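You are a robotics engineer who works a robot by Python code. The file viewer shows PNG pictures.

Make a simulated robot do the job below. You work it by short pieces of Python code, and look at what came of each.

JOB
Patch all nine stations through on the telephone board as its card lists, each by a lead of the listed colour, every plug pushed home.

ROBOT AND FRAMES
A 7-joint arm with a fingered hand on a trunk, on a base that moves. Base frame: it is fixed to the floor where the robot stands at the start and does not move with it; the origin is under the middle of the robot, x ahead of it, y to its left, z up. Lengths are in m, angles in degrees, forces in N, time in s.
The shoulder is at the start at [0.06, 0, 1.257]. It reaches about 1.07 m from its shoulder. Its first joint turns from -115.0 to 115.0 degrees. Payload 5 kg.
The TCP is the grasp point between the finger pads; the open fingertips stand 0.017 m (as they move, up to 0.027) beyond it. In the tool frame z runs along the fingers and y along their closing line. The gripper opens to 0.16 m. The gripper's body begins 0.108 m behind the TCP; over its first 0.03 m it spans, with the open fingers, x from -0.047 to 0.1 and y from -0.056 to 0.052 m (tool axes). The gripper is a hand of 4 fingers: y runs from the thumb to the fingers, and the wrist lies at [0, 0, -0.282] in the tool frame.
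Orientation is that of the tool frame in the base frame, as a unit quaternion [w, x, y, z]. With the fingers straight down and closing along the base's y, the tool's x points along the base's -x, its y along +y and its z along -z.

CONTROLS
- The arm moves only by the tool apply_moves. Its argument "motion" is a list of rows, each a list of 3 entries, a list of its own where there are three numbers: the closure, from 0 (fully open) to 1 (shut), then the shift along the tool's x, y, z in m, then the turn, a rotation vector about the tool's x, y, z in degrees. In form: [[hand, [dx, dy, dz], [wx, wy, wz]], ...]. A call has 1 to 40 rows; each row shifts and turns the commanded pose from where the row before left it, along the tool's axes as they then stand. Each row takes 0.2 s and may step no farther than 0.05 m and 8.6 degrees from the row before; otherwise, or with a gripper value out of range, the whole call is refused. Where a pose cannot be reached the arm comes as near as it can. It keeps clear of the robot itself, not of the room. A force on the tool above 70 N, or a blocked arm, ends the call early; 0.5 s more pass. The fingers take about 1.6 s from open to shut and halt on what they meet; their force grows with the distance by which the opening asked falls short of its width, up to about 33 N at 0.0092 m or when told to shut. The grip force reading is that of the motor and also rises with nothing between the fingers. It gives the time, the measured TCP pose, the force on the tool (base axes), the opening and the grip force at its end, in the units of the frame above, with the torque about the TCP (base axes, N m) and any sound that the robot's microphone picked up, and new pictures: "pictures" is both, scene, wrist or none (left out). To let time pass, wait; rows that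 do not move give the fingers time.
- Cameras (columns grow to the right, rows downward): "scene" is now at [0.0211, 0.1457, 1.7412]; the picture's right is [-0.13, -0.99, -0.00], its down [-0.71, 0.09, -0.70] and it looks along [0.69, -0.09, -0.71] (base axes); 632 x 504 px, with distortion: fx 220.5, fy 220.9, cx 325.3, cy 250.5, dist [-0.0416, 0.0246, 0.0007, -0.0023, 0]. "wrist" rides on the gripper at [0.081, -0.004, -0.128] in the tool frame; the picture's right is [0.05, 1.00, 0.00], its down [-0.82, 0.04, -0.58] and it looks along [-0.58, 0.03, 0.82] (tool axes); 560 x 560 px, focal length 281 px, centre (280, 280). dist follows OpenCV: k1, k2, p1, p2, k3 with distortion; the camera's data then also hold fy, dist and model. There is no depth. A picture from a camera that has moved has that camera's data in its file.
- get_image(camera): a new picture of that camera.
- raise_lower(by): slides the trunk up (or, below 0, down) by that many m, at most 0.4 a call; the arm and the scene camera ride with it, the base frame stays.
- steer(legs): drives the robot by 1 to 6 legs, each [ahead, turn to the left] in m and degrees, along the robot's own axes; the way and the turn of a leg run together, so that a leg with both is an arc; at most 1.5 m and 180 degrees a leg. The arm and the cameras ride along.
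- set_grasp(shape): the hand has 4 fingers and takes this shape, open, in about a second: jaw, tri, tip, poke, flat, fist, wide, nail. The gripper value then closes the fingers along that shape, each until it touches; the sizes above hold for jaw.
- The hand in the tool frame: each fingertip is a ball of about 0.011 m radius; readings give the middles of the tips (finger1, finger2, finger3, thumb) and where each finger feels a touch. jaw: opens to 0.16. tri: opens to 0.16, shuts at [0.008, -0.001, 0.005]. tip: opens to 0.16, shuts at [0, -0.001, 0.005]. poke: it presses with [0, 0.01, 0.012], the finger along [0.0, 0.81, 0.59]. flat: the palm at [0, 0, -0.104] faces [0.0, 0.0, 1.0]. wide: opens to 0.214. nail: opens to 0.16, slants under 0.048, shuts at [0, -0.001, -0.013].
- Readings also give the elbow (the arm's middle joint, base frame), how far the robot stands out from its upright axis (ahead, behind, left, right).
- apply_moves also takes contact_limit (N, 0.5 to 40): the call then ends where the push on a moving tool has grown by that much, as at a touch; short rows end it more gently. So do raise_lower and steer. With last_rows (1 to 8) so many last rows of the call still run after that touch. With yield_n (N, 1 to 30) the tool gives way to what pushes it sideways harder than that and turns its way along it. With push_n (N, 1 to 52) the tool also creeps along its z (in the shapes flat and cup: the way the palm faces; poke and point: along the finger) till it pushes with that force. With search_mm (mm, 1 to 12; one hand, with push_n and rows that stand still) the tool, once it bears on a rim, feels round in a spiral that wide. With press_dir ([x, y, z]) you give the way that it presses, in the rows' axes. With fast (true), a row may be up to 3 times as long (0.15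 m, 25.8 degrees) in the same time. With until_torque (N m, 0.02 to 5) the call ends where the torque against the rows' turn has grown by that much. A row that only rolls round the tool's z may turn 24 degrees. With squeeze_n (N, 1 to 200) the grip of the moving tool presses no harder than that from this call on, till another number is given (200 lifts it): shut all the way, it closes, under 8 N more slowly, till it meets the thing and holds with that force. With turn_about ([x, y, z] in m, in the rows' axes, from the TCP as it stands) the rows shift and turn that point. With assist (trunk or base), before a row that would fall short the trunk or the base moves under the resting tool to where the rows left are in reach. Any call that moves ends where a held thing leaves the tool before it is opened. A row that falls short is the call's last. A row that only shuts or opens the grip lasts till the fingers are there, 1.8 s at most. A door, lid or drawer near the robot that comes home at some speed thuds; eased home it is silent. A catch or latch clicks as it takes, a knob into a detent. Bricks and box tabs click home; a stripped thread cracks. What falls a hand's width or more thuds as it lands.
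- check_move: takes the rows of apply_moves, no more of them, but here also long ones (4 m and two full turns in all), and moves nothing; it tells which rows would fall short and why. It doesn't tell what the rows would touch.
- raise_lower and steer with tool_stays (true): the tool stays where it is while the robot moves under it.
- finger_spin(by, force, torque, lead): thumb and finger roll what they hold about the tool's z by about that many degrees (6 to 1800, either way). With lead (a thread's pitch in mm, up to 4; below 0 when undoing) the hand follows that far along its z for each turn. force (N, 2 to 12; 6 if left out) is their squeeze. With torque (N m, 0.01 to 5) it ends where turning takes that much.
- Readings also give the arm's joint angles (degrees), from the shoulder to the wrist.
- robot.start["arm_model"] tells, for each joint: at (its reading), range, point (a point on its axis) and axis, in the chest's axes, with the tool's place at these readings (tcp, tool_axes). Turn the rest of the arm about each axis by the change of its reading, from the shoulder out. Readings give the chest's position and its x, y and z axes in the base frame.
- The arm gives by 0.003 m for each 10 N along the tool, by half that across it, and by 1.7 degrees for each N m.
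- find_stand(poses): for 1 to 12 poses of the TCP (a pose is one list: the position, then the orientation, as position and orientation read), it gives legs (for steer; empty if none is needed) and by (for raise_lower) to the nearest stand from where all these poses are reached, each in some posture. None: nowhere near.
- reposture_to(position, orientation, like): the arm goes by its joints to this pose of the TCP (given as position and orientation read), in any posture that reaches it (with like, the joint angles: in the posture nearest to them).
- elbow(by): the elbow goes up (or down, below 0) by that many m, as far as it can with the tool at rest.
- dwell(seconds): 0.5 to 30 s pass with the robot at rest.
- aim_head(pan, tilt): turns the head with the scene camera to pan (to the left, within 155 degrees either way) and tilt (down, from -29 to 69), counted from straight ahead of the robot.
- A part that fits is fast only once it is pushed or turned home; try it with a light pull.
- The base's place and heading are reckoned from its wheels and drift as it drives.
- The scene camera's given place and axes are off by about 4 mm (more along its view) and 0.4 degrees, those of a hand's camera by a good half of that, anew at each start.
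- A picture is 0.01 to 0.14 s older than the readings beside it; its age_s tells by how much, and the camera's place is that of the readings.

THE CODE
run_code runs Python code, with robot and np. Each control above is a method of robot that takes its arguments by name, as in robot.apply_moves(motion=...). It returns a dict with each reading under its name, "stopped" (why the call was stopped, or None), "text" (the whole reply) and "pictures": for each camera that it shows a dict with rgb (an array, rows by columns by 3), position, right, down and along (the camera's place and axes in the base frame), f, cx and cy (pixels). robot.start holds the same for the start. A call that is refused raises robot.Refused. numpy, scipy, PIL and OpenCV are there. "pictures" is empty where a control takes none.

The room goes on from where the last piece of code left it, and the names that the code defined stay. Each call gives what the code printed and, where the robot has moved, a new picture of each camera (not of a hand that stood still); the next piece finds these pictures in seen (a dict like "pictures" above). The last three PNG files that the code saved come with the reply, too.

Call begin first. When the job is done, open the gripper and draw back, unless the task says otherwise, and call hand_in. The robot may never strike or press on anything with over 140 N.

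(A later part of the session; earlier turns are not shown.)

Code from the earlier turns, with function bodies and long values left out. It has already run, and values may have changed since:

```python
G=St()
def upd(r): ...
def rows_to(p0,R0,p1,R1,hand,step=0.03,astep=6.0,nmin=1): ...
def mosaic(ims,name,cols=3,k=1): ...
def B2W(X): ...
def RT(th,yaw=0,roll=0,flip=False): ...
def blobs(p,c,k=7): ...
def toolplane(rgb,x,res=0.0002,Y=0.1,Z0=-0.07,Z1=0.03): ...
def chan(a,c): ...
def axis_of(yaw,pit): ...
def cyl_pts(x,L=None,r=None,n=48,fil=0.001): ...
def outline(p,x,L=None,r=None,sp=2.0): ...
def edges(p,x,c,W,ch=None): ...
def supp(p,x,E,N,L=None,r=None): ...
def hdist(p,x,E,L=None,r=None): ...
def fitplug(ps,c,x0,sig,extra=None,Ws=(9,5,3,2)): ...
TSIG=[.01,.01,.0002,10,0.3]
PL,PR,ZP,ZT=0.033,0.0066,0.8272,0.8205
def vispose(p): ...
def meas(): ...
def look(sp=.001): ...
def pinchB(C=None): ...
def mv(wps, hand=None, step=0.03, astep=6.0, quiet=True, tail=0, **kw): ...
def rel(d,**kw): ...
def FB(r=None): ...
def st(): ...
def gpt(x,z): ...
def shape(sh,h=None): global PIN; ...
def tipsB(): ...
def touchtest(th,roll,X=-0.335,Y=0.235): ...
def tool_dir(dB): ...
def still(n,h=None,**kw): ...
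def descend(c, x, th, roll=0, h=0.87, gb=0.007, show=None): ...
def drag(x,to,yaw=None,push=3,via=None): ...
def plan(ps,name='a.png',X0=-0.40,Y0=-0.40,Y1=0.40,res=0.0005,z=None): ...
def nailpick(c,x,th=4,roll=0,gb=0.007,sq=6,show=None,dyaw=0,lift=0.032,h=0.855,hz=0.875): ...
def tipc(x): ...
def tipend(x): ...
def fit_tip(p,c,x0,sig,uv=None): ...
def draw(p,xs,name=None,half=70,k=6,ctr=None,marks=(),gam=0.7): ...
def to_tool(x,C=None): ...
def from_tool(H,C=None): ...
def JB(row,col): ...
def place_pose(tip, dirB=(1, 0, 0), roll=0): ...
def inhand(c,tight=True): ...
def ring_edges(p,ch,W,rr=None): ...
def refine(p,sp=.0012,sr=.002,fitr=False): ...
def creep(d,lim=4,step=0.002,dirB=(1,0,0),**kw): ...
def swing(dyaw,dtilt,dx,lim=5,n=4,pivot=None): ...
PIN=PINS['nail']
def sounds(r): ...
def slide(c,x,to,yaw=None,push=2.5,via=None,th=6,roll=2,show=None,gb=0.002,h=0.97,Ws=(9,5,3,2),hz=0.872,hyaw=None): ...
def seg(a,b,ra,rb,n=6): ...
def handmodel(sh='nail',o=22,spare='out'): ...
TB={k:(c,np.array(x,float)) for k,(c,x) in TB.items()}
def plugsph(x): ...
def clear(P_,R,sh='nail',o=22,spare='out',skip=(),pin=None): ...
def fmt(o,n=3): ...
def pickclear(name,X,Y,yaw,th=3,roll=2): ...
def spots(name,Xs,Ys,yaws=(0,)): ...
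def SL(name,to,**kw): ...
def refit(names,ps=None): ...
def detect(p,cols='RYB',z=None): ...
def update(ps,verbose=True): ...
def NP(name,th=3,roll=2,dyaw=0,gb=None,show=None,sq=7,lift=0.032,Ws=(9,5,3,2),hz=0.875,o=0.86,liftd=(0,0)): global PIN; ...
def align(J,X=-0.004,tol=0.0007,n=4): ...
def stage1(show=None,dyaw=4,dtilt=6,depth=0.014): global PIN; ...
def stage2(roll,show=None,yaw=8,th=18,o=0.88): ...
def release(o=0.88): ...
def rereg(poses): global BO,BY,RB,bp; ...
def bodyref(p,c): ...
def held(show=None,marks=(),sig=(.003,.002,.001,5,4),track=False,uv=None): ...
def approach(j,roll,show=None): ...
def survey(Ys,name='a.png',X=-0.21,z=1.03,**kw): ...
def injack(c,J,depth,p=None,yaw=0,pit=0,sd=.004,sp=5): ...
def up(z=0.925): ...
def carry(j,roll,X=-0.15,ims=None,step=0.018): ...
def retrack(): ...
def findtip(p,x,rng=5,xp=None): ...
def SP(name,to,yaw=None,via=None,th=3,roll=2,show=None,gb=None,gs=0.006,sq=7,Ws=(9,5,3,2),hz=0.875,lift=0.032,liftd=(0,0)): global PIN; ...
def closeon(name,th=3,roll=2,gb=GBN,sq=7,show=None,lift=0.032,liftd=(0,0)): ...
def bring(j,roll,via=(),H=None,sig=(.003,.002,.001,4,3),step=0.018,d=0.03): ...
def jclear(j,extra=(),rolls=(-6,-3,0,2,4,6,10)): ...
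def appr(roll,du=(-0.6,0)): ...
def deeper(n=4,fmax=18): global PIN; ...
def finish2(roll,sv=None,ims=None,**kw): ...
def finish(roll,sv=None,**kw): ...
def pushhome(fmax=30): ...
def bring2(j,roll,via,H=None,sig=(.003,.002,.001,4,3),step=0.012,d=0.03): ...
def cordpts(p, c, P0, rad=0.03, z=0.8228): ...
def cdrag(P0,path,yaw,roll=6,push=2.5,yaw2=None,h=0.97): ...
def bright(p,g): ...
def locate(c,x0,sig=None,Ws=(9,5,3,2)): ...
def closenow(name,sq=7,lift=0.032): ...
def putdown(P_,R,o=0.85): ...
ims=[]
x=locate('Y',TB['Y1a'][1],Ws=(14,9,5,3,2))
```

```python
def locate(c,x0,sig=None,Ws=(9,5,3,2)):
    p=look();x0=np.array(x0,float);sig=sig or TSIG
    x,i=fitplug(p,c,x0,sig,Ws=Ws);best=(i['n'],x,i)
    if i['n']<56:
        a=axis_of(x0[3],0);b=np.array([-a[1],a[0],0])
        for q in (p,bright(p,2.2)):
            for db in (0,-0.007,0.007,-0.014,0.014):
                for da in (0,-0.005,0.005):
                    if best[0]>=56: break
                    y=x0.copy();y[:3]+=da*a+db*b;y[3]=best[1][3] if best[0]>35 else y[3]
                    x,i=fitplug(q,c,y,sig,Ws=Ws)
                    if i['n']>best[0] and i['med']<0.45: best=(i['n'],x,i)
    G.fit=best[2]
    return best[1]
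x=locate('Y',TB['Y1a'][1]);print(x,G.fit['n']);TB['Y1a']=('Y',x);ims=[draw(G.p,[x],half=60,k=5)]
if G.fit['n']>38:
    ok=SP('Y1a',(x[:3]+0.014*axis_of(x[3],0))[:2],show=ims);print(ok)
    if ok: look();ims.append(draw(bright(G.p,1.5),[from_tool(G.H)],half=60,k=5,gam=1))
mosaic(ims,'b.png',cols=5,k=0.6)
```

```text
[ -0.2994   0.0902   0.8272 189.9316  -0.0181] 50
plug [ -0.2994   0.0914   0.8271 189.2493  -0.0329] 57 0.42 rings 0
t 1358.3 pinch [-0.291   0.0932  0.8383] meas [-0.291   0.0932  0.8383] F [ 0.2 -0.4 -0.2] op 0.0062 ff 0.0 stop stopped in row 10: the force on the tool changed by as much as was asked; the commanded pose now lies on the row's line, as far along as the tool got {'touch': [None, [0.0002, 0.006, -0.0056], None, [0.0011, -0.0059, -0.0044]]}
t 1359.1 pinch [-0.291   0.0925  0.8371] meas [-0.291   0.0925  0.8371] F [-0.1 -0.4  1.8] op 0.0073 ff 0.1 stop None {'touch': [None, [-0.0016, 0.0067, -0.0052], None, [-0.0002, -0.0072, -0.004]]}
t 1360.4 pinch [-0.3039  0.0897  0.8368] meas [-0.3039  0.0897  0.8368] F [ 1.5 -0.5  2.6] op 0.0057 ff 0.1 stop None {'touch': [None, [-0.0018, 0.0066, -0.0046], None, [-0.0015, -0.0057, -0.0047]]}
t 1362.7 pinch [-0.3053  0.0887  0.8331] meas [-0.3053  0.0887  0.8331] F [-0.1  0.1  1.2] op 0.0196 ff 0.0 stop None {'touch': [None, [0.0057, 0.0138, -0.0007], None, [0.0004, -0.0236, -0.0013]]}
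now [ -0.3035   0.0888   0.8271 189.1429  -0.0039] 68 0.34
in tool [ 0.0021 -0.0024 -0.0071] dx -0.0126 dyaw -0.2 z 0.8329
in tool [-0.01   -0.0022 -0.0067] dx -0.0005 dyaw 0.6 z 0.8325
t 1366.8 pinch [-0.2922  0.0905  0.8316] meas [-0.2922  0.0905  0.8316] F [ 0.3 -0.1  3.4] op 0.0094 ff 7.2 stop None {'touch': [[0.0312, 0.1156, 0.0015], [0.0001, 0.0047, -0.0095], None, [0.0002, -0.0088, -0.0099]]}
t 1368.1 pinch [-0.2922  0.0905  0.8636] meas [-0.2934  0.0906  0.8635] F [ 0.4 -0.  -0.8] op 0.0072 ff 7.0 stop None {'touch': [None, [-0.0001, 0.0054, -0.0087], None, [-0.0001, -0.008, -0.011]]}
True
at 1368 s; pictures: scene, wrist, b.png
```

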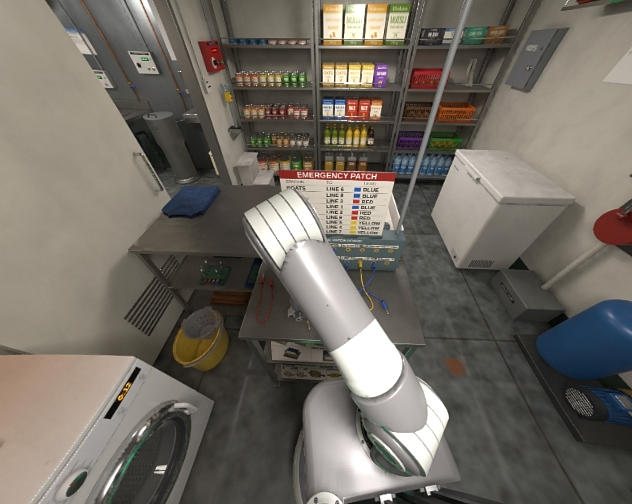

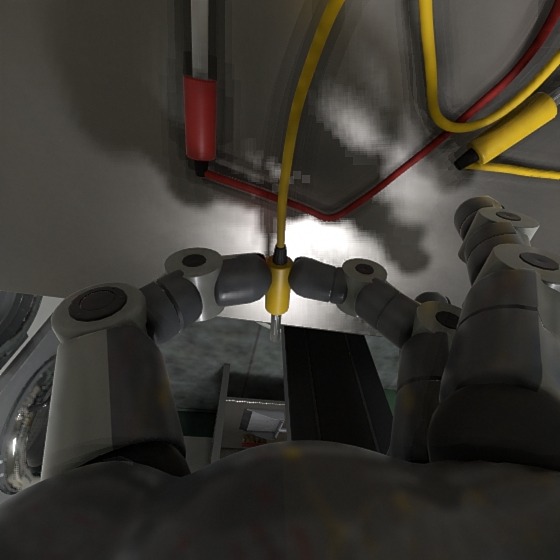

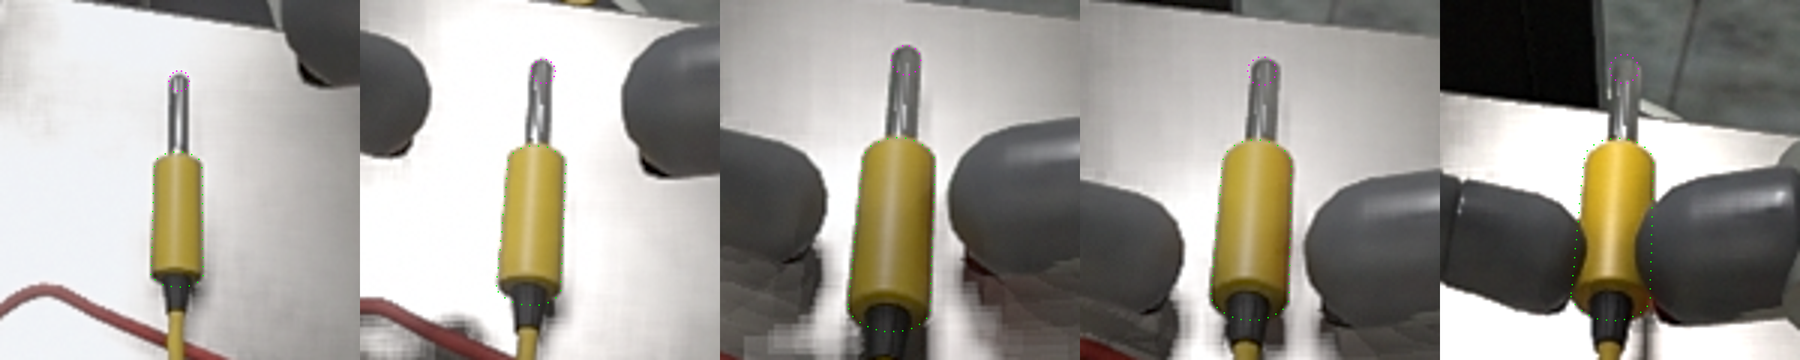

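```python
a=np.array([-0.998,0.01,0.06]);G.H=(np.array([-0.009,-0.0033,-0.0088]),a/np.linalg.norm(a))
mv([([-0.29,0.085,0.91],RT(3,160,2)),([-0.28,0.06,0.95],RT(3,90,4))],step=0.012,astep=6,tail=1);st();look()
mv([([-0.23,-0.03,0.99],RT(3,20,8))],step=0.012,astep=5,tail=1);st();look()
```

```text
OFF by [-0.003   0.0059 -0.0009]
t 1372.0 pinch [-0.284   0.0653  0.9491] meas [-0.284   0.0653  0.9491] F [0.7 0.  0.1] op 0.0072 ff 6.9 stop None {'touch': [None, [0.0003, 0.0048, -0.0084], None, [0.0003, -0.0079, -0.0109]]}
OFF by [0.0054 0.0028 0.0018]
t 1375.8 pinch [-0.2252 -0.0263  0.9918] meas [-0.2252 -0.0263  0.9918] F [ 0.2  0.5 -0.8] op 0.0072 ff 7.2 stop None {'touch': [None, [-0.0001, 0.0057, -0.0101], None, [0.0004, -0.0082, -0.0103]]}
at 1376 s; pictures: scene, wrist
```

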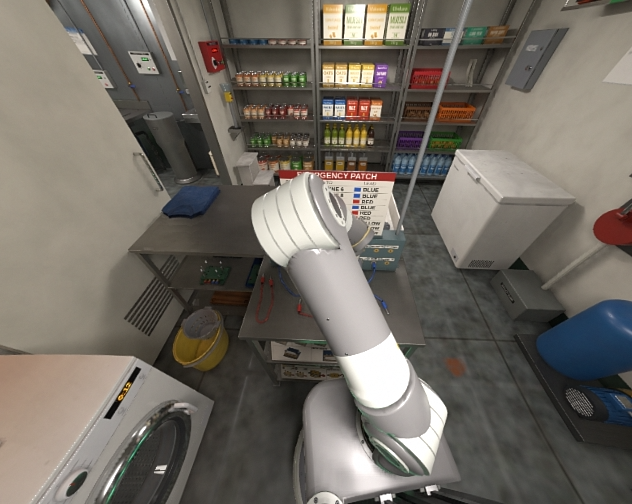

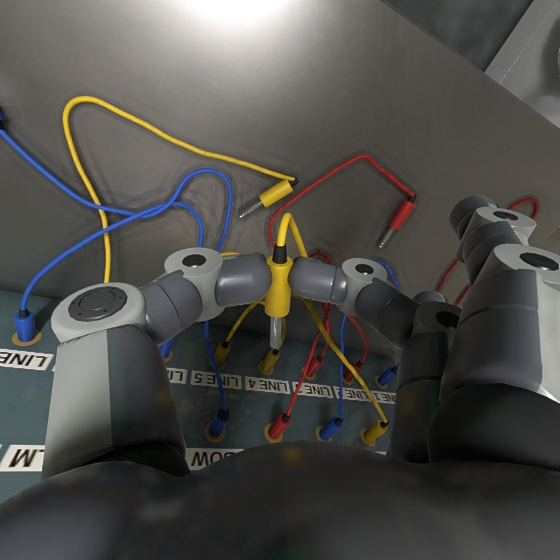

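```python
bring2((1,6),10,[([-0.13,-0.066,0.99],'R')],step=0.012)
```

```text
t 1379.2 pinch [-0.0852 -0.0648  0.9683] meas [-0.0858 -0.0669  0.9676] F [ 0.4 -0.1 -0.3] op 0.0072 ff 7.7 stop None {'touch': [None, [0.0, 0.0048, -0.0102], None, [-0.0003, -0.0082, -0.0114]]}
tip offset px 1.0 -0.75
in hand [-0.0771 -0.0674  0.9632  0.0868  0.8916] n 49 0.23 q 1.49 rings 6 H [-0.0077 -0.0028 -0.0092] [-0.999  0.019  0.043] op 0.0072
at 1379 s; pictures: scene, wrist, b.png
```

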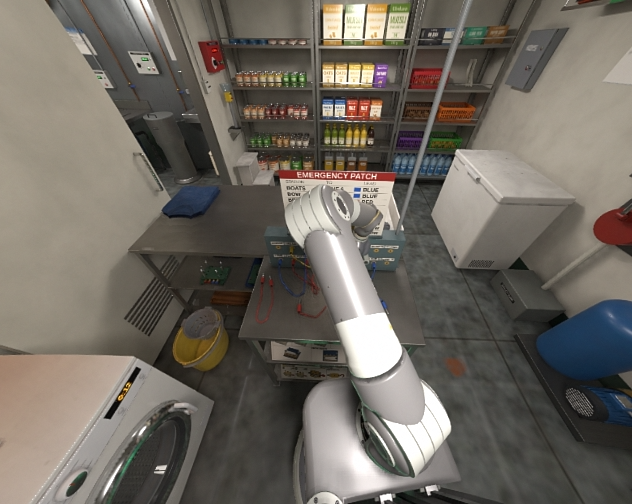

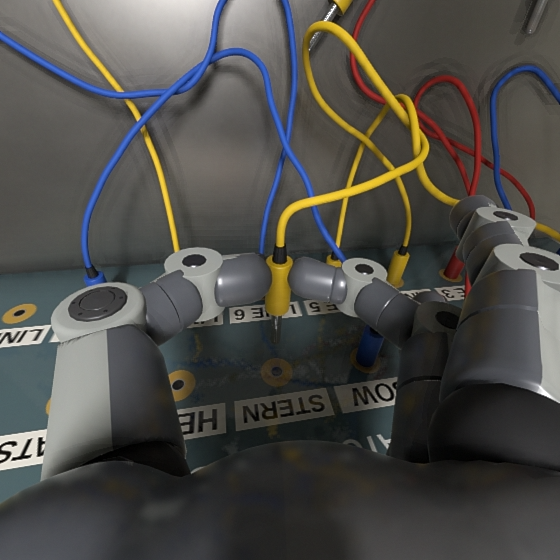

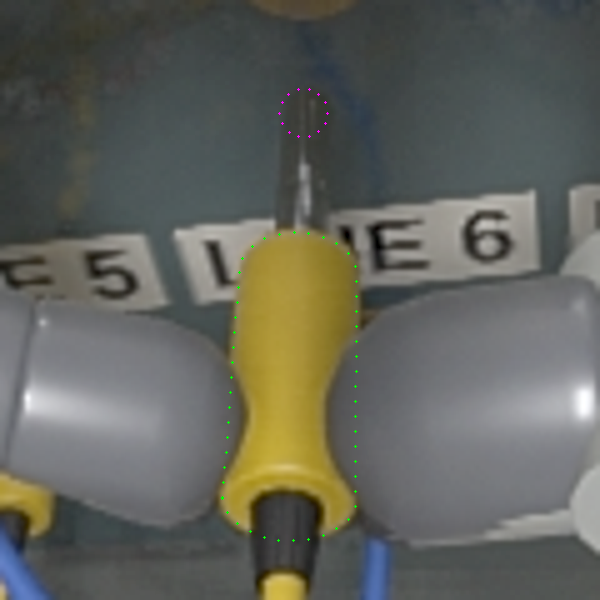

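```python
appr(10,du=(-0.5,0.0))
```

```text
in hand [-0.0774 -0.0674  0.9635 -0.2663  0.7926] n 49 0.2 q 0.0 rings 6 H [-0.0075 -0.0028 -0.0095] [-0.999  0.013  0.043] op 0.0072
body shift px [0.1 0.1 0.  0.1] n 50
tip [-0.006  -0.0651  0.9641] J [ 0.     -0.0661  0.9646] rings 7 94
[[0.0304, 0.0948, 0.0043], [0.0, 0.0125, -0.0112], [-0.0292, 0.0943, 0.0055], [0.0001, -0.0174, -0.0143]] [-24.7, 52.3, -47.9, 93.1, -104.1, -69.6, 74.8] [ 0.4 -0.1  0. ]
at 1381 s; pictures: scene, wrist, b.png
```

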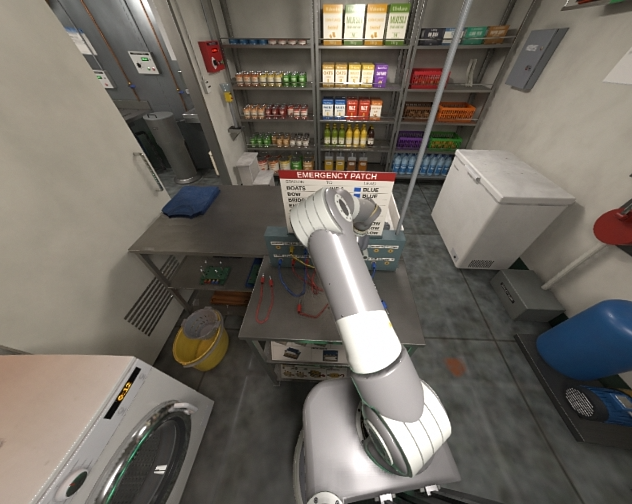

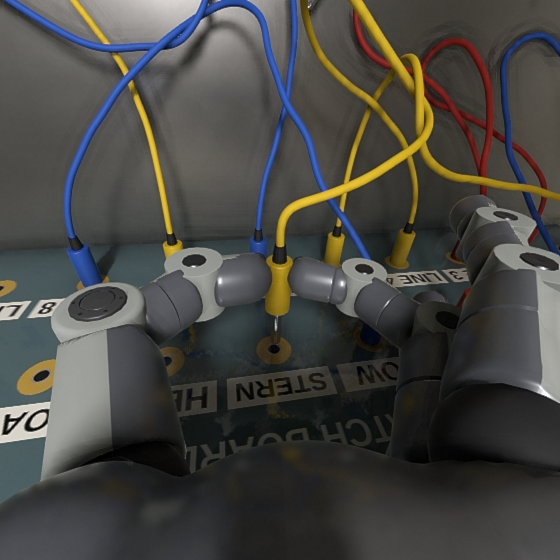

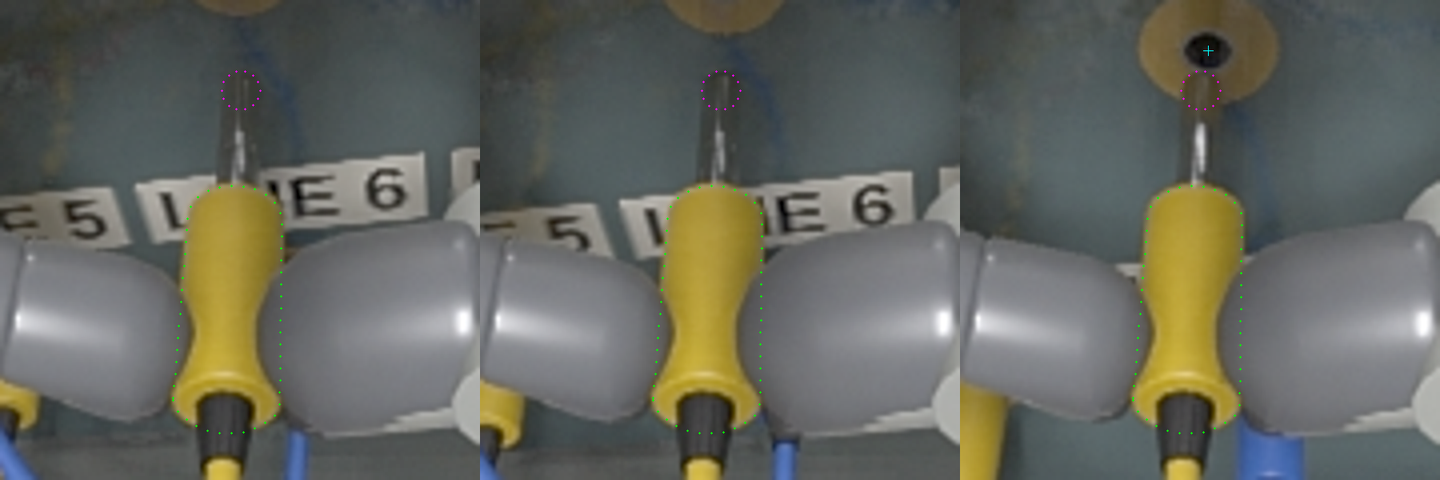

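```python
finish(10,[0.2,-0.05])
```

```text
aligned [-3.7  0.5  0.4] [ 0.2 -0.2] rings 6 1
fed [ 6.7 -0.3  0.5] F [-0.4  0.7  0.1] [None, [-0.0002, 0.0054, -0.0104], None, [-0.0004, -0.0083, -0.0114]]
t 1386.0 pinch [-0.0375 -0.0661  0.9646] meas [-0.0416 -0.0663  0.9638] F [-8.5 -0.6  2.2] op 0.0059 ff 15.5 stop None {'touch': [None, [0.0008, 0.0053, -0.0099], None, [-0.0011, -0.0075, -0.0095]]}
in jack: depth 12.8 yaw -0.1 pitch 0.0 n 40 0.19 pinch [-0.0407 -0.0661  0.9648]
in jack: depth 13.4 yaw -0.3 pitch 0.0 n 68 0.23 pinch [-0.0408 -0.0654  0.9687]
at boot [-0.3  0.  -0.2] rings 7 F [-0.2 -0.1  0.2] None
t 1390.8 pinch [-0.0569 -0.0661  0.9648] meas [-0.058  -0.0658  0.9646] F [-0.3 -0.   0.3] op 0.0022 ff 22.1 stop None {'touch': [None, [-0.0001, 0.0019, -0.0131], None, [-0.0045, -0.0062, -0.0109]]}
push -56.2:-3 -54.7:-4 -53.4:-8 -53.0:-11 -48.0:-11 -46.0:-12 -45.1:-13 -42.9:-11*snap -41.5:-13 -41.1:-17 -41.0:-19 F [-18.8  -0.5   1.3] op 0.0018 [None, [-0.0005, 0.0031, -0.0132], None, [-0.006, -0.007, -0.0112]]
HOME (1, 6) ('Y1a', 'Y')
seen ['B2b', 'R1a', 'R1b', 'R3a', 'Y3a']
at 1408 s; pictures: scene, wrist, b.png, a.png
```

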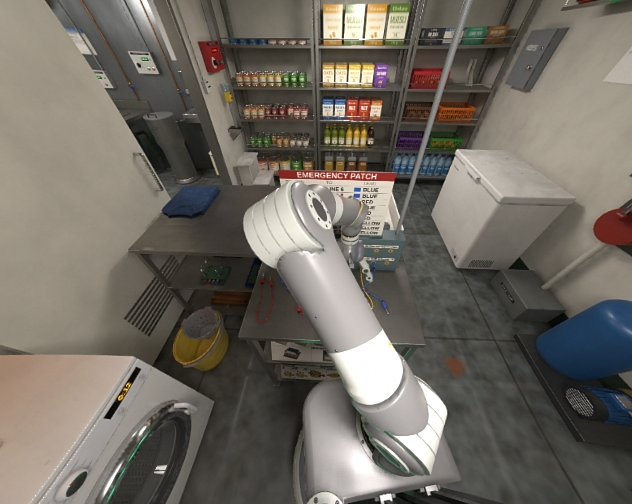

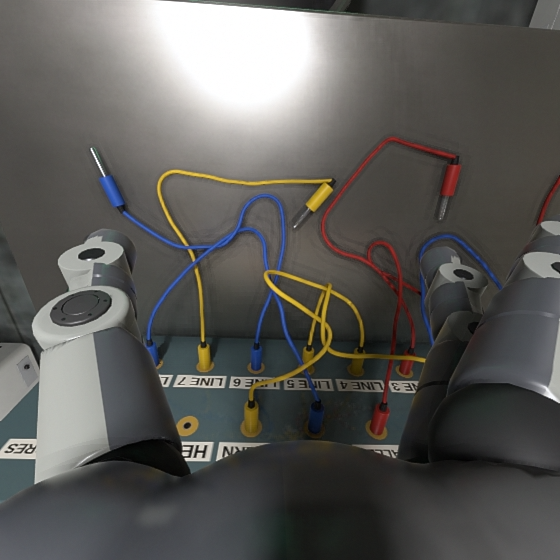

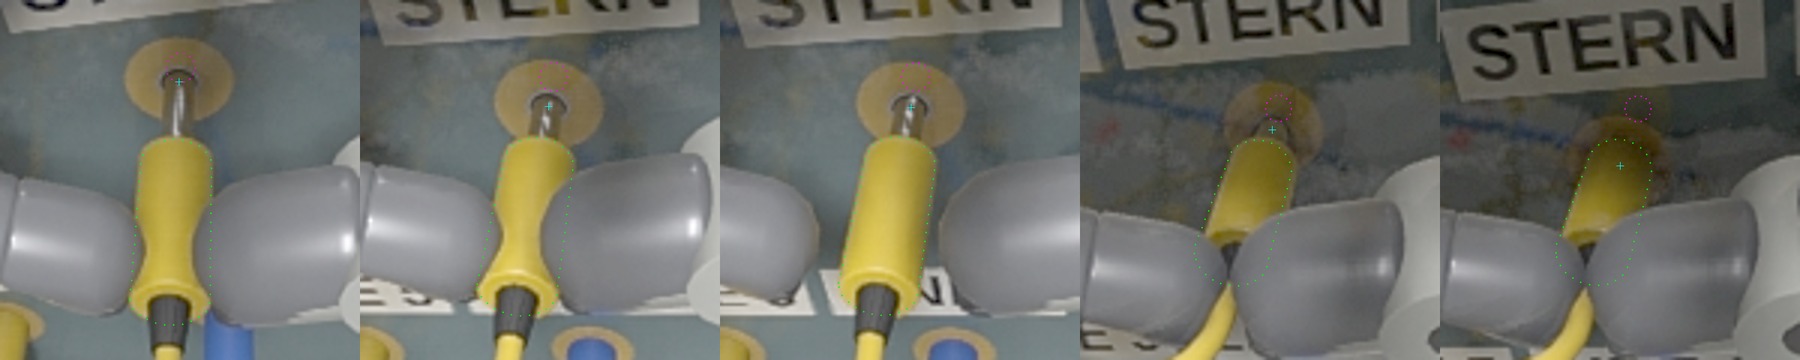

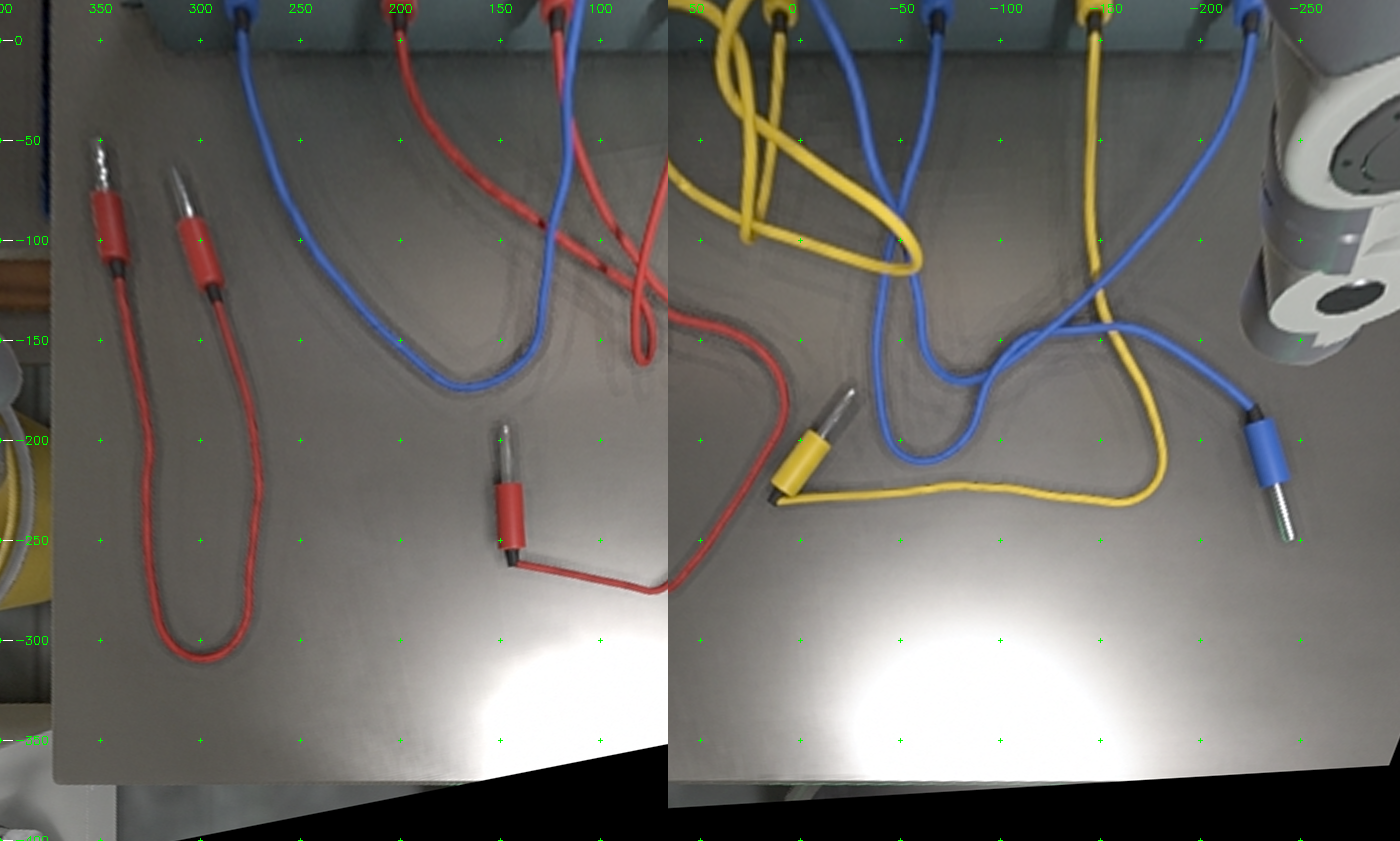

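```python
print(TB['R1a'],TB['R1b']);shape('tip')
mv([([-0.2,0.2,1.03],RT(0,10,0)),([-0.12,0.297,0.95],RT(6,18,4))],hand=0.7,step=0.035,tail=1);look();print(G.r['joint angles'])
ims=[]
xn=SL('R1b',[-0.175,0.262],yaw=20,roll=4,show=ims)
mosaic(ims,'b.png',cols=2);up(0.95);survey([0.27])
```

```text
('R', array([-0.0947,  0.3448,  0.8272,  9.0851,  0.005 ])) ('R', array([-0.1077,  0.2994,  0.8272, 17.7759, -0.0047]))
[-54.6, 58.4, -46.2, 78.3, -112.4, -66.1, 98.8]
plug [-0.1084  0.2999  0.8272 18.0044  0.0255] 59 0.01 rings 2
t 1416.5 pinch [-0.1096  0.2991  0.8363] meas [-0.1096  0.2991  0.8363] F [-0.2  0.1  1.5] op 0.0044 ff 0.0 stop stopped in row 8: the force on the tool changed by as much as was asked; the commanded pose now lies on the row's line, as far along as the tool got {'touch': [None, None, None, [0.0015, -0.0071, 0.0118]]}
t 1420.3 pinch [-0.1768  0.2616  0.8373] meas [-0.1768  0.2616  0.8373] F [0.5 0.9 2.6] op 0.0038 ff 0.0 stop None {'touch': [None, [0.0007, 0.0056, 0.0115], None, [0.001, -0.0055, 0.0107]]}
now [ -0.1701   0.2564   0.8272 -17.2319   0.005 ] 40 0.04
at 1425 s; pictures: scene, wrist, b.png, a.png
```

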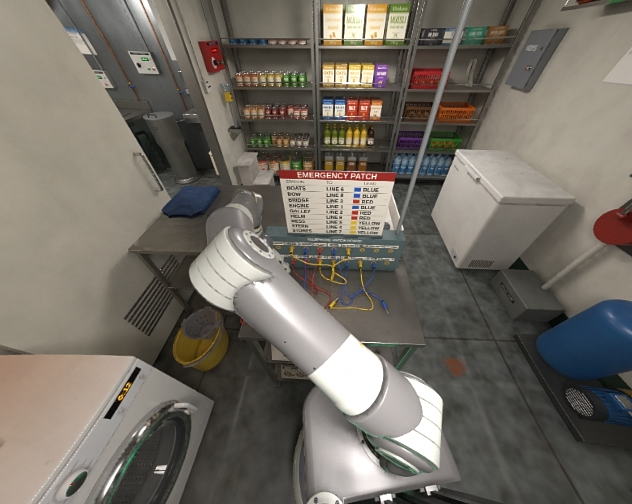

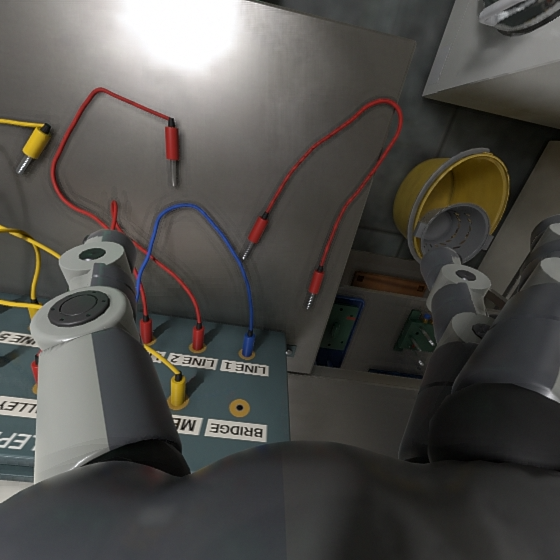

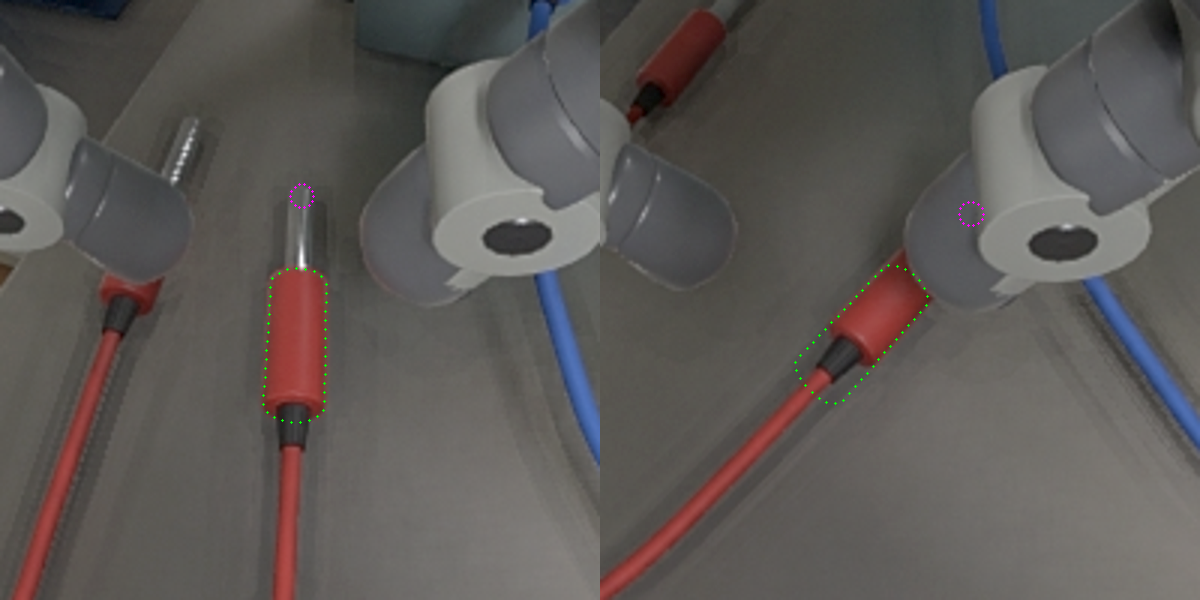

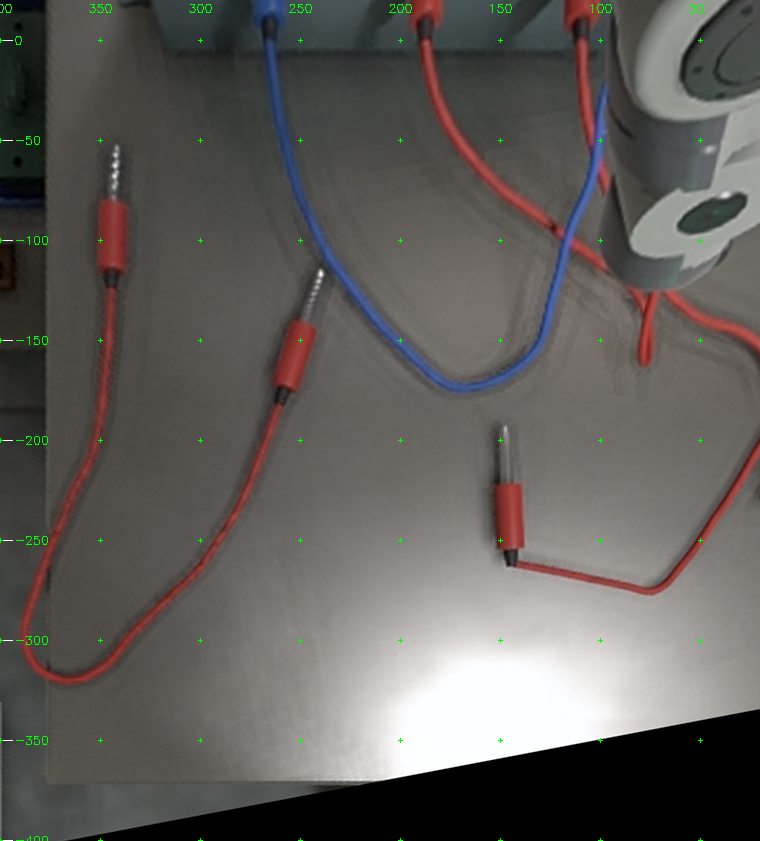

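```python
TB['R1b']=('R',np.array([-0.158,0.253,ZP,-17,0]));TB['R1a']=('R',np.array([-0.097,0.344,ZP,-2,0]))
print(fmt(pickclear('R1a',-0.097,0.344,-2)))
shape('nail');mv([([-0.115,0.344,0.95],RT(3,-2,2))],hand=0.7,step=0.03,tail=1);look()
ims=[];ok=NP('R1a',show=ims);print(ok,G.r['joint angles'])
if ok: held(ims)
mosaic(ims,'b.png',cols=2)
def chk(wps,step=0.05):
    p,R=G.C;rows=[]
    for P_,R1 in wps:
        R1=R if R1 is None else R1;p1=B2W(P_)-R1@PIN;rows+=rows_to(p,R,p1,R1,G.hand,step,8);p,R=p1,R1
    print(len(rows),robot.check_move(motion=rows[:40])['text'][:600])
chk([([-0.2,0.30,1.0],None),([-0.19,0.27,1.36],RT(3,10,2)),([-0.28,0.2,1.36],None),([-0.295,-0.02,1.36],RT(3,10,2)),([-0.28,-0.04,1.24],None),([-0.2,-0.17,1.05],None)])
```

```text
[(34, 'thumb', 'R1b'), (49, 'thumb', 'R1b'), (54, 'thumb', '(0, 1)')]
plug [-0.0993  0.3439  0.8272 -1.8962  0.0164] 60 0.03 rings 1
t 1432.7 pinch [-0.1096  0.3432  0.832 ] meas [-0.1096  0.3432  0.832 ] F [-0.9  0.9  2.2] op 0.022 ff 0.0 stop stopped in row 9: the force on the tool changed by as much as was asked; the commanded pose now lies on the row's line, as far along as the tool got {'touch': [None, None, None, [0.0007, -0.0241, -0.0028]]}
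t 1433.8 pinch [-0.1096  0.3429  0.8316] meas [-0.1096  0.3429  0.8316] F [0.4 0.5 2.8] op 0.0228 ff 0.0 stop None {'touch': [None, None, None, [0.0018, -0.0226, -0.0019]]}
t 1434.7 pinch [-0.1096  0.3428  0.832 ] meas [-0.1096  0.3428  0.832 ] F [0.2 1.1 1.9] op 0.0087 ff 6.9 stop None {'touch': [None, [0.0007, 0.0059, -0.0078], None, [0.0001, -0.0131, -0.0063]]}
t 1436.0 pinch [-0.1096  0.3428  0.864 ] meas [-0.1109  0.3415  0.8619] F [0.2 0.  0.4] op 0.0087 ff 6.9 stop None {'touch': [None, [-0.0001, 0.0044, -0.0107], None, [0.0, -0.0084, -0.0113]]}
True [-51.9, 75.3, -46.0, 59.5, -108.8, -70.4, 129.0]
tip offset px -0.5 -1.5
in hand [-0.1005  0.339   0.8595 -0.9335 -0.6773] n 51 0.23 q 1.57 rings 0 H [-0.0109 -0.004  -0.0078] [-0.998  0.016  0.065] op 0.0087
28 every row is in reach
fingertips at the last pose, as now bent (base frame): [[0.449, -0.016, 1.034], [0.479, -0.103, 1.047], [0.509, -0.017, 1.037], [0.479, -0.135, 1.049]]
at 1436 s; pictures: scene, wrist, b.png
```

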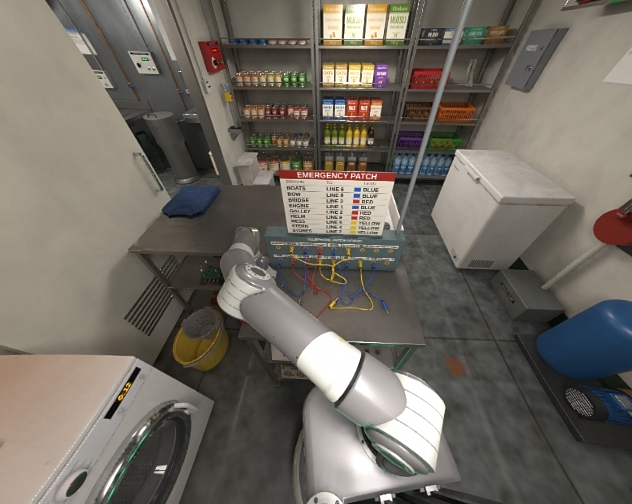

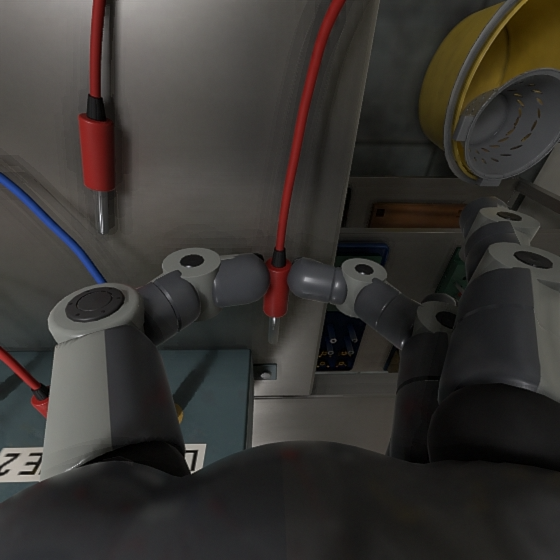

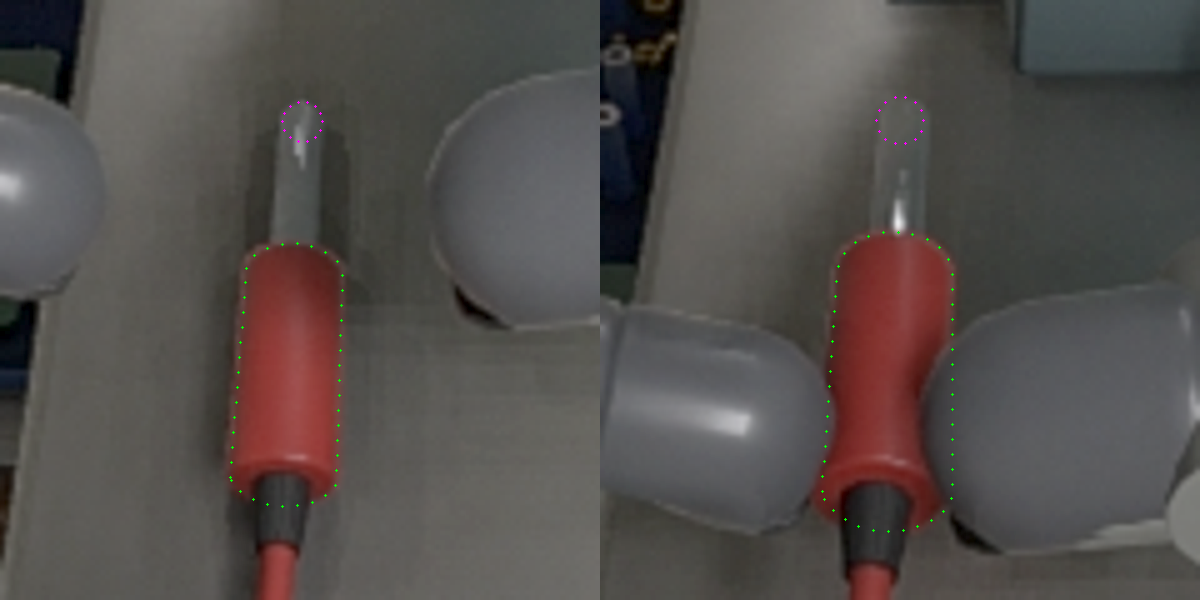

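```python
mv([([-0.115,0.335,0.93],None),([-0.15,0.29,1.08],None),([-0.19,0.265,1.22],RT(3,10,2))],step=0.016);st()
mv([([-0.21,0.255,1.35],None)],step=0.008,tail=6);st();look();print(G.r['joint angles'])
```

```text
t 1441.6 pinch [-0.19   0.265  1.22 ] meas [-0.1901  0.2647  1.2206] F [-0.8  0.4 -1. ] op 0.0082 ff 6.5 stop None {'touch': [None, [0.0002, 0.004, -0.0098], None, [-0.0005, -0.0076, -0.0107]]}
t 1446.3 pinch [-0.21   0.255  1.35 ] meas [-0.2108  0.2554  1.3485] F [ 0.2 -0.1 -0.2] op 0.0048 ff 7.1 stop None {'touch': [None, [-0.0019, 0.0047, -0.0017], None, [-0.0021, -0.0091, -0.002]]}
[-63.2, 30.9, -56.4, 64.1, -115.6, -114.0, 142.3]
at 1447 s; pictures: scene, wrist
```

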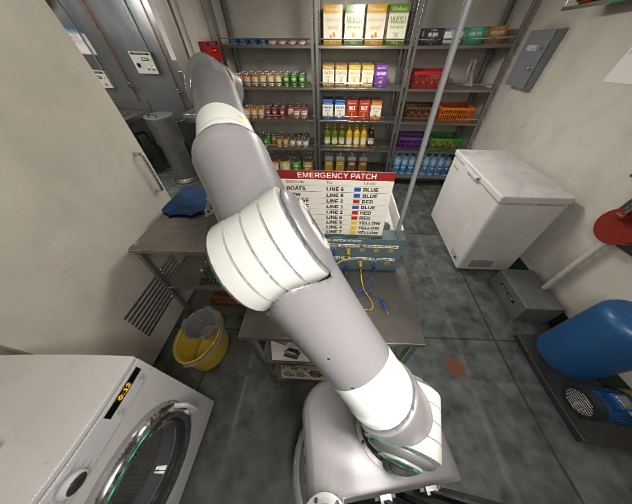

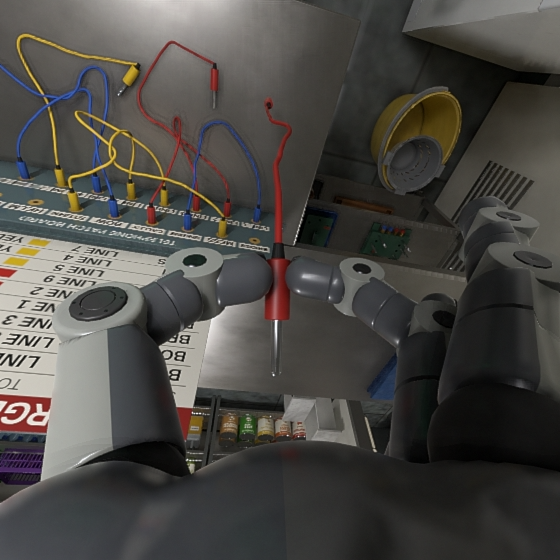

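```python
r=mv([([-0.295,0.255,1.305],None),([-0.30,0.21,1.25],None),([-0.30,0.06,1.18],RT(3,0,2))],step=0.014,astep=3);st()
if not r['stopped']:
    r=mv([([-0.30,-0.09,1.06],RT(3,-20,2)),([-0.30,-0.18,0.90],RT(3,-35,3))],step=0.016,astep=3,tail=1);st()
look();print(G.r['joint angles'])
```

```text
t 1456.4 pinch [-0.3   0.06  1.18] meas [-0.2997  0.0587  1.1778] F [0.  0.3 0.1] op 0.0048 ff 6.7 stop None {'touch': [None, [-0.0023, 0.0051, -0.0017], None, [-0.0022, -0.0087, -0.002]]}
OFF by [0.013  0.0825 0.1507]
t 1462.0 pinch [-0.3007 -0.0968  1.0507] meas [-0.3007 -0.0968  1.0507] F [-0.1  0.5  0.4] op 0.0048 ff 6.9 stop None {'touch': [None, [-0.0007, 0.0049, -0.0015], None, [-0.0027, -0.0091, -0.0022]]}
[112.6, -17.5, 101.5, 136.4, -138.8, -46.8, 100.6]
at 1463 s; pictures: scene, wrist
```

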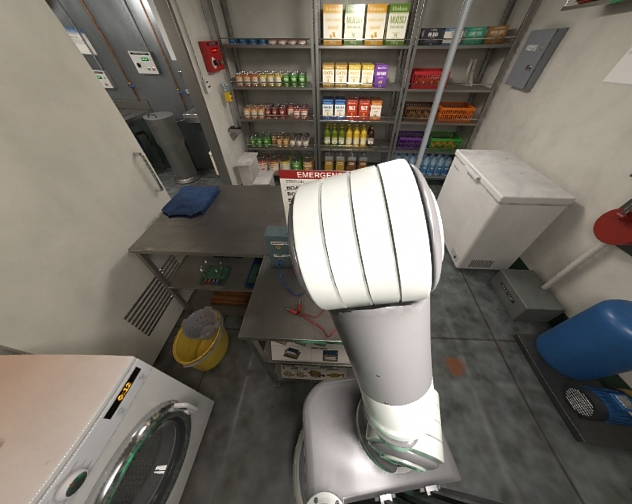

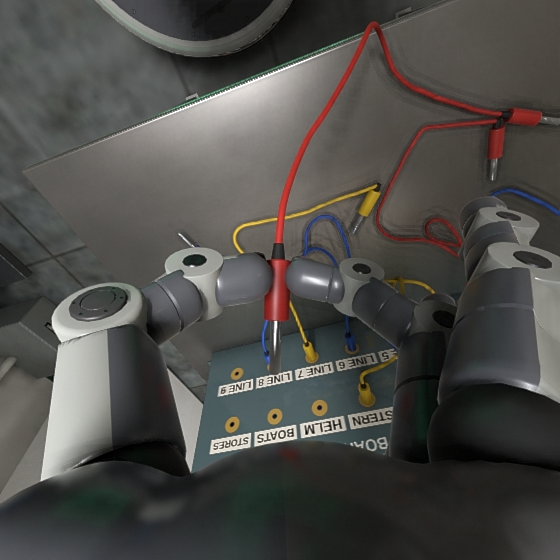

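```python
am=robot.start['arm_model'];print(am);print(G.r['text'][:1200])
```

```text
{'at': [45.87, 44.31, 11.86, 89.9, -25.85, 54.79, -134.08], 'range': [[-112.0, 112.0], [-18.0, 155.0], [-147.0, 147.0], [2.0, 147.0], [-164.0, 164.0], [-164.0, 164.0], [-172.0, 172.0]], 'point': [[0.0599, 0.0001, -0.0999], [0.0599, 0.0001, 0.0001], [0.1164, -0.0581, 0.0831], [0.2732, -0.2081, 0.2499], [0.3724, -0.2732, 0.1924], [0.5424, -0.3695, 0.01], [0.5424, -0.3695, -0.06]], 'axis': [[0.0001, -0.0001, -1.0], [0.7178, 0.6963, 0.0], [0.4864, -0.5014, 0.7156], [0.6, 0.787, 0.1436], [0.636, -0.3604, -0.6824], [0.6025, 0.6221, -0.5], [0.0002, 0.0, -1.0]], 'slides': [False, False, False, False, False, False, False], 'tcp': [0.5425, -0.3695, -0.2718], 'tool_axes': [[-1.0, 0.0, -0.0002], [0.0, 1.0, 0.0], [0.0002, 0.0, -1.0]]}
clock: 1462.0
position: [0.3912, -0.0271, 1.0368]
orientation: [0.028, 0.262, 0.964, 0.013]
force: [0.0, 0.5, 0.4]
moment: [0.02, 0.03, 0.01]
opening: 0.0048
finger_force: 6.9
shape: nail
fingertips: [[0.0293, 0.0987, 0.0027], [0.0, 0.012, -0.0106], [-0.0303, 0.0994, 0.0041], [0.0002, -0.0183, -0.0138]]
touch: [-, [-0.0007, 0.0049, -0.0015], -, [-0.0027, -0.0091, -0.0022]]
joint angles: [112.6, -17.5, 101.5, 136.4, -138.8, -46.8, 100.6]
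elbow: [0.1121, 0.1001, 1.581]
out of reach, approached as far as the arm can: row 14 (row 14: joint 1, 2 at its end (1 is at the shoulder); short by 0.005 m and 0.0 degrees)
joints allow a turn about the tool's z of: [70.0, -270.0]
trunk travel left (down, up): [-0.824, 0.166]
robot x, y, heading: [-0.0306, 0.0044, 0.2]
stands out: [0.517, 0.302, 0.345, 0.345]
chest position: [-0.0317, 0.0006, 1.2147]
chest axes: [[1.0, 0.0048, 0.0001], [-0.0048, 1.0, 0.0003], [-0.0001, -0.0003, 1.0]]
head pan, tilt: [-7.6, 45.4]
at 1463 s; pictures: none, as the robot has not moved
```

```python
r=upd(robot.raise_lower(by=-0.11,tool_stays=True));print(r['stopped'],r['joint angles'],r['elbow'],r['chest position'],pinchB(meas()).round(4),r['opening'])
r=upd(robot.elbow(by=0.06));print(r['stopped'],r['joint angles'],r['elbow'],r['chest position'],pinchB(meas()).round(4),r['opening'],r.get('touch'));G.C=meas()
```

```text
None [77.9, -17.8, 63.6, 128.8, -141.0, -67.6, 113.6] [0.0397, 0.1077, 1.4784] [-0.0322, 0.001, 1.104] [-0.2991 -0.0972  1.0496] 0.0049
None [10.0, -6.7, 4.4, 128.8, -161.1, -63.9, 131.6] [0.0188, 0.0077, 1.4938] [-0.0312, 0.0018, 1.1043] [-0.2992 -0.0971  1.0491] 0.0049 [None, [-0.0012, 0.0048, -0.0015], None, [-0.001, -0.0093, -0.0017]]
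at 1468 s; pictures: scene, wrist
```

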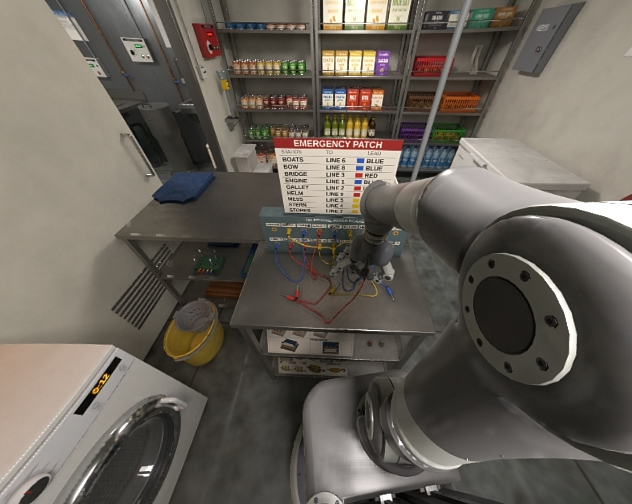

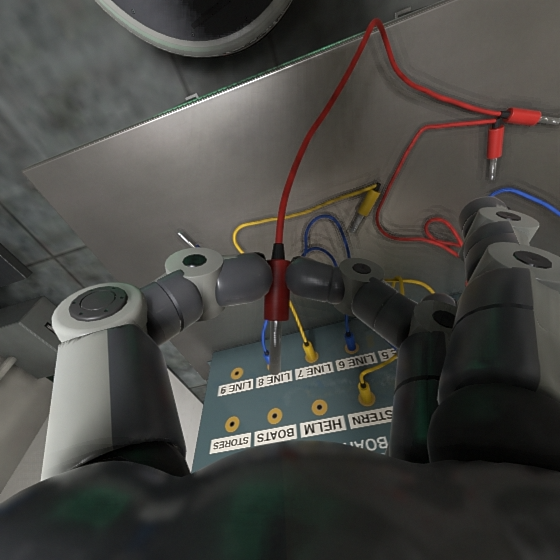

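```python
for b in (0.055,0.057):
    r=upd(robot.raise_lower(by=b,tool_stays=True));print(r['stopped'],r['joint angles'],r['elbow'],r['chest position'],pinchB(meas()).round(4),r['opening'])
    if r['joint angles'][0]>45: break
G.C=meas()
```

```text
None [32.9, -2.2, 27.1, 133.2, -163.5, -53.0, 127.3] [0.0556, 0.0042, 1.5456] [-0.0314, -0.0007, 1.1583] [-0.2998 -0.0983  1.0484] 0.0045
None [112.1, -17.6, 101.0, 136.4, -138.8, -47.0, 100.6] [0.1101, 0.1037, 1.5827] [-0.0312, 0.0011, 1.2137] [-0.2996 -0.0968  1.0509] 0.0038
at 1482 s; pictures: scene, wrist
```

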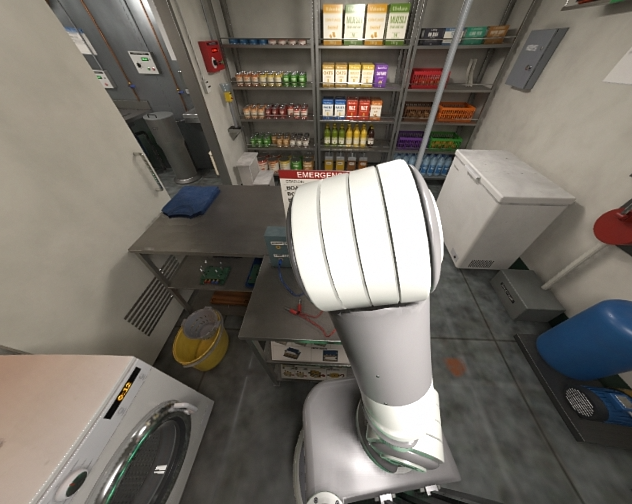

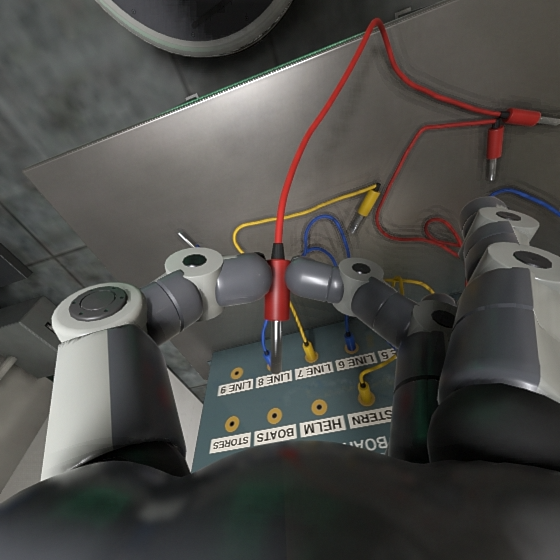

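```python
r=upd(robot.raise_lower(by=-0.175));G.C=meas();st()
r=upd(robot.raise_lower(by=-0.07,tool_stays=True));G.C=meas();st();print(r['joint angles'],r['chest position'])
chk([([-0.30,-0.17,0.875],RT(3,-35,5)),([-0.30,-0.17,0.845],None)],step=0.01);look()
```

```text
t 1484.2 pinch [-0.3001 -0.0983  0.8756] meas [-0.3001 -0.0983  0.8756] F [ 0.6  0.  -0.5] op 0.0038 ff 7.6 stop None {'touch': [None, [-0.002, 0.005, -0.0014], None, [-0.0015, -0.0095, -0.0018]]}
t 1486.1 pinch [-0.3003 -0.0984  0.8757] meas [-0.3003 -0.0984  0.8757] F [-0.1 -0.1  0.2] op 0.0038 ff 6.2 stop None {'touch': [None, [-0.0015, 0.0055, -0.002], None, [-0.0014, -0.0089, -0.002]]}
[88.7, -17.4, 75.6, 132.6, -140.7, -59.3, 108.6] [-0.0324, 0.001, 0.9751]
11 every row is in reach
fingertips at the last pose, as now bent (base frame): [[0.429, -0.007, 0.836], [0.388, -0.09, 0.843], [0.471, -0.049, 0.839], [0.366, -0.111, 0.844]]
at 1486 s; pictures: scene, wrist
```

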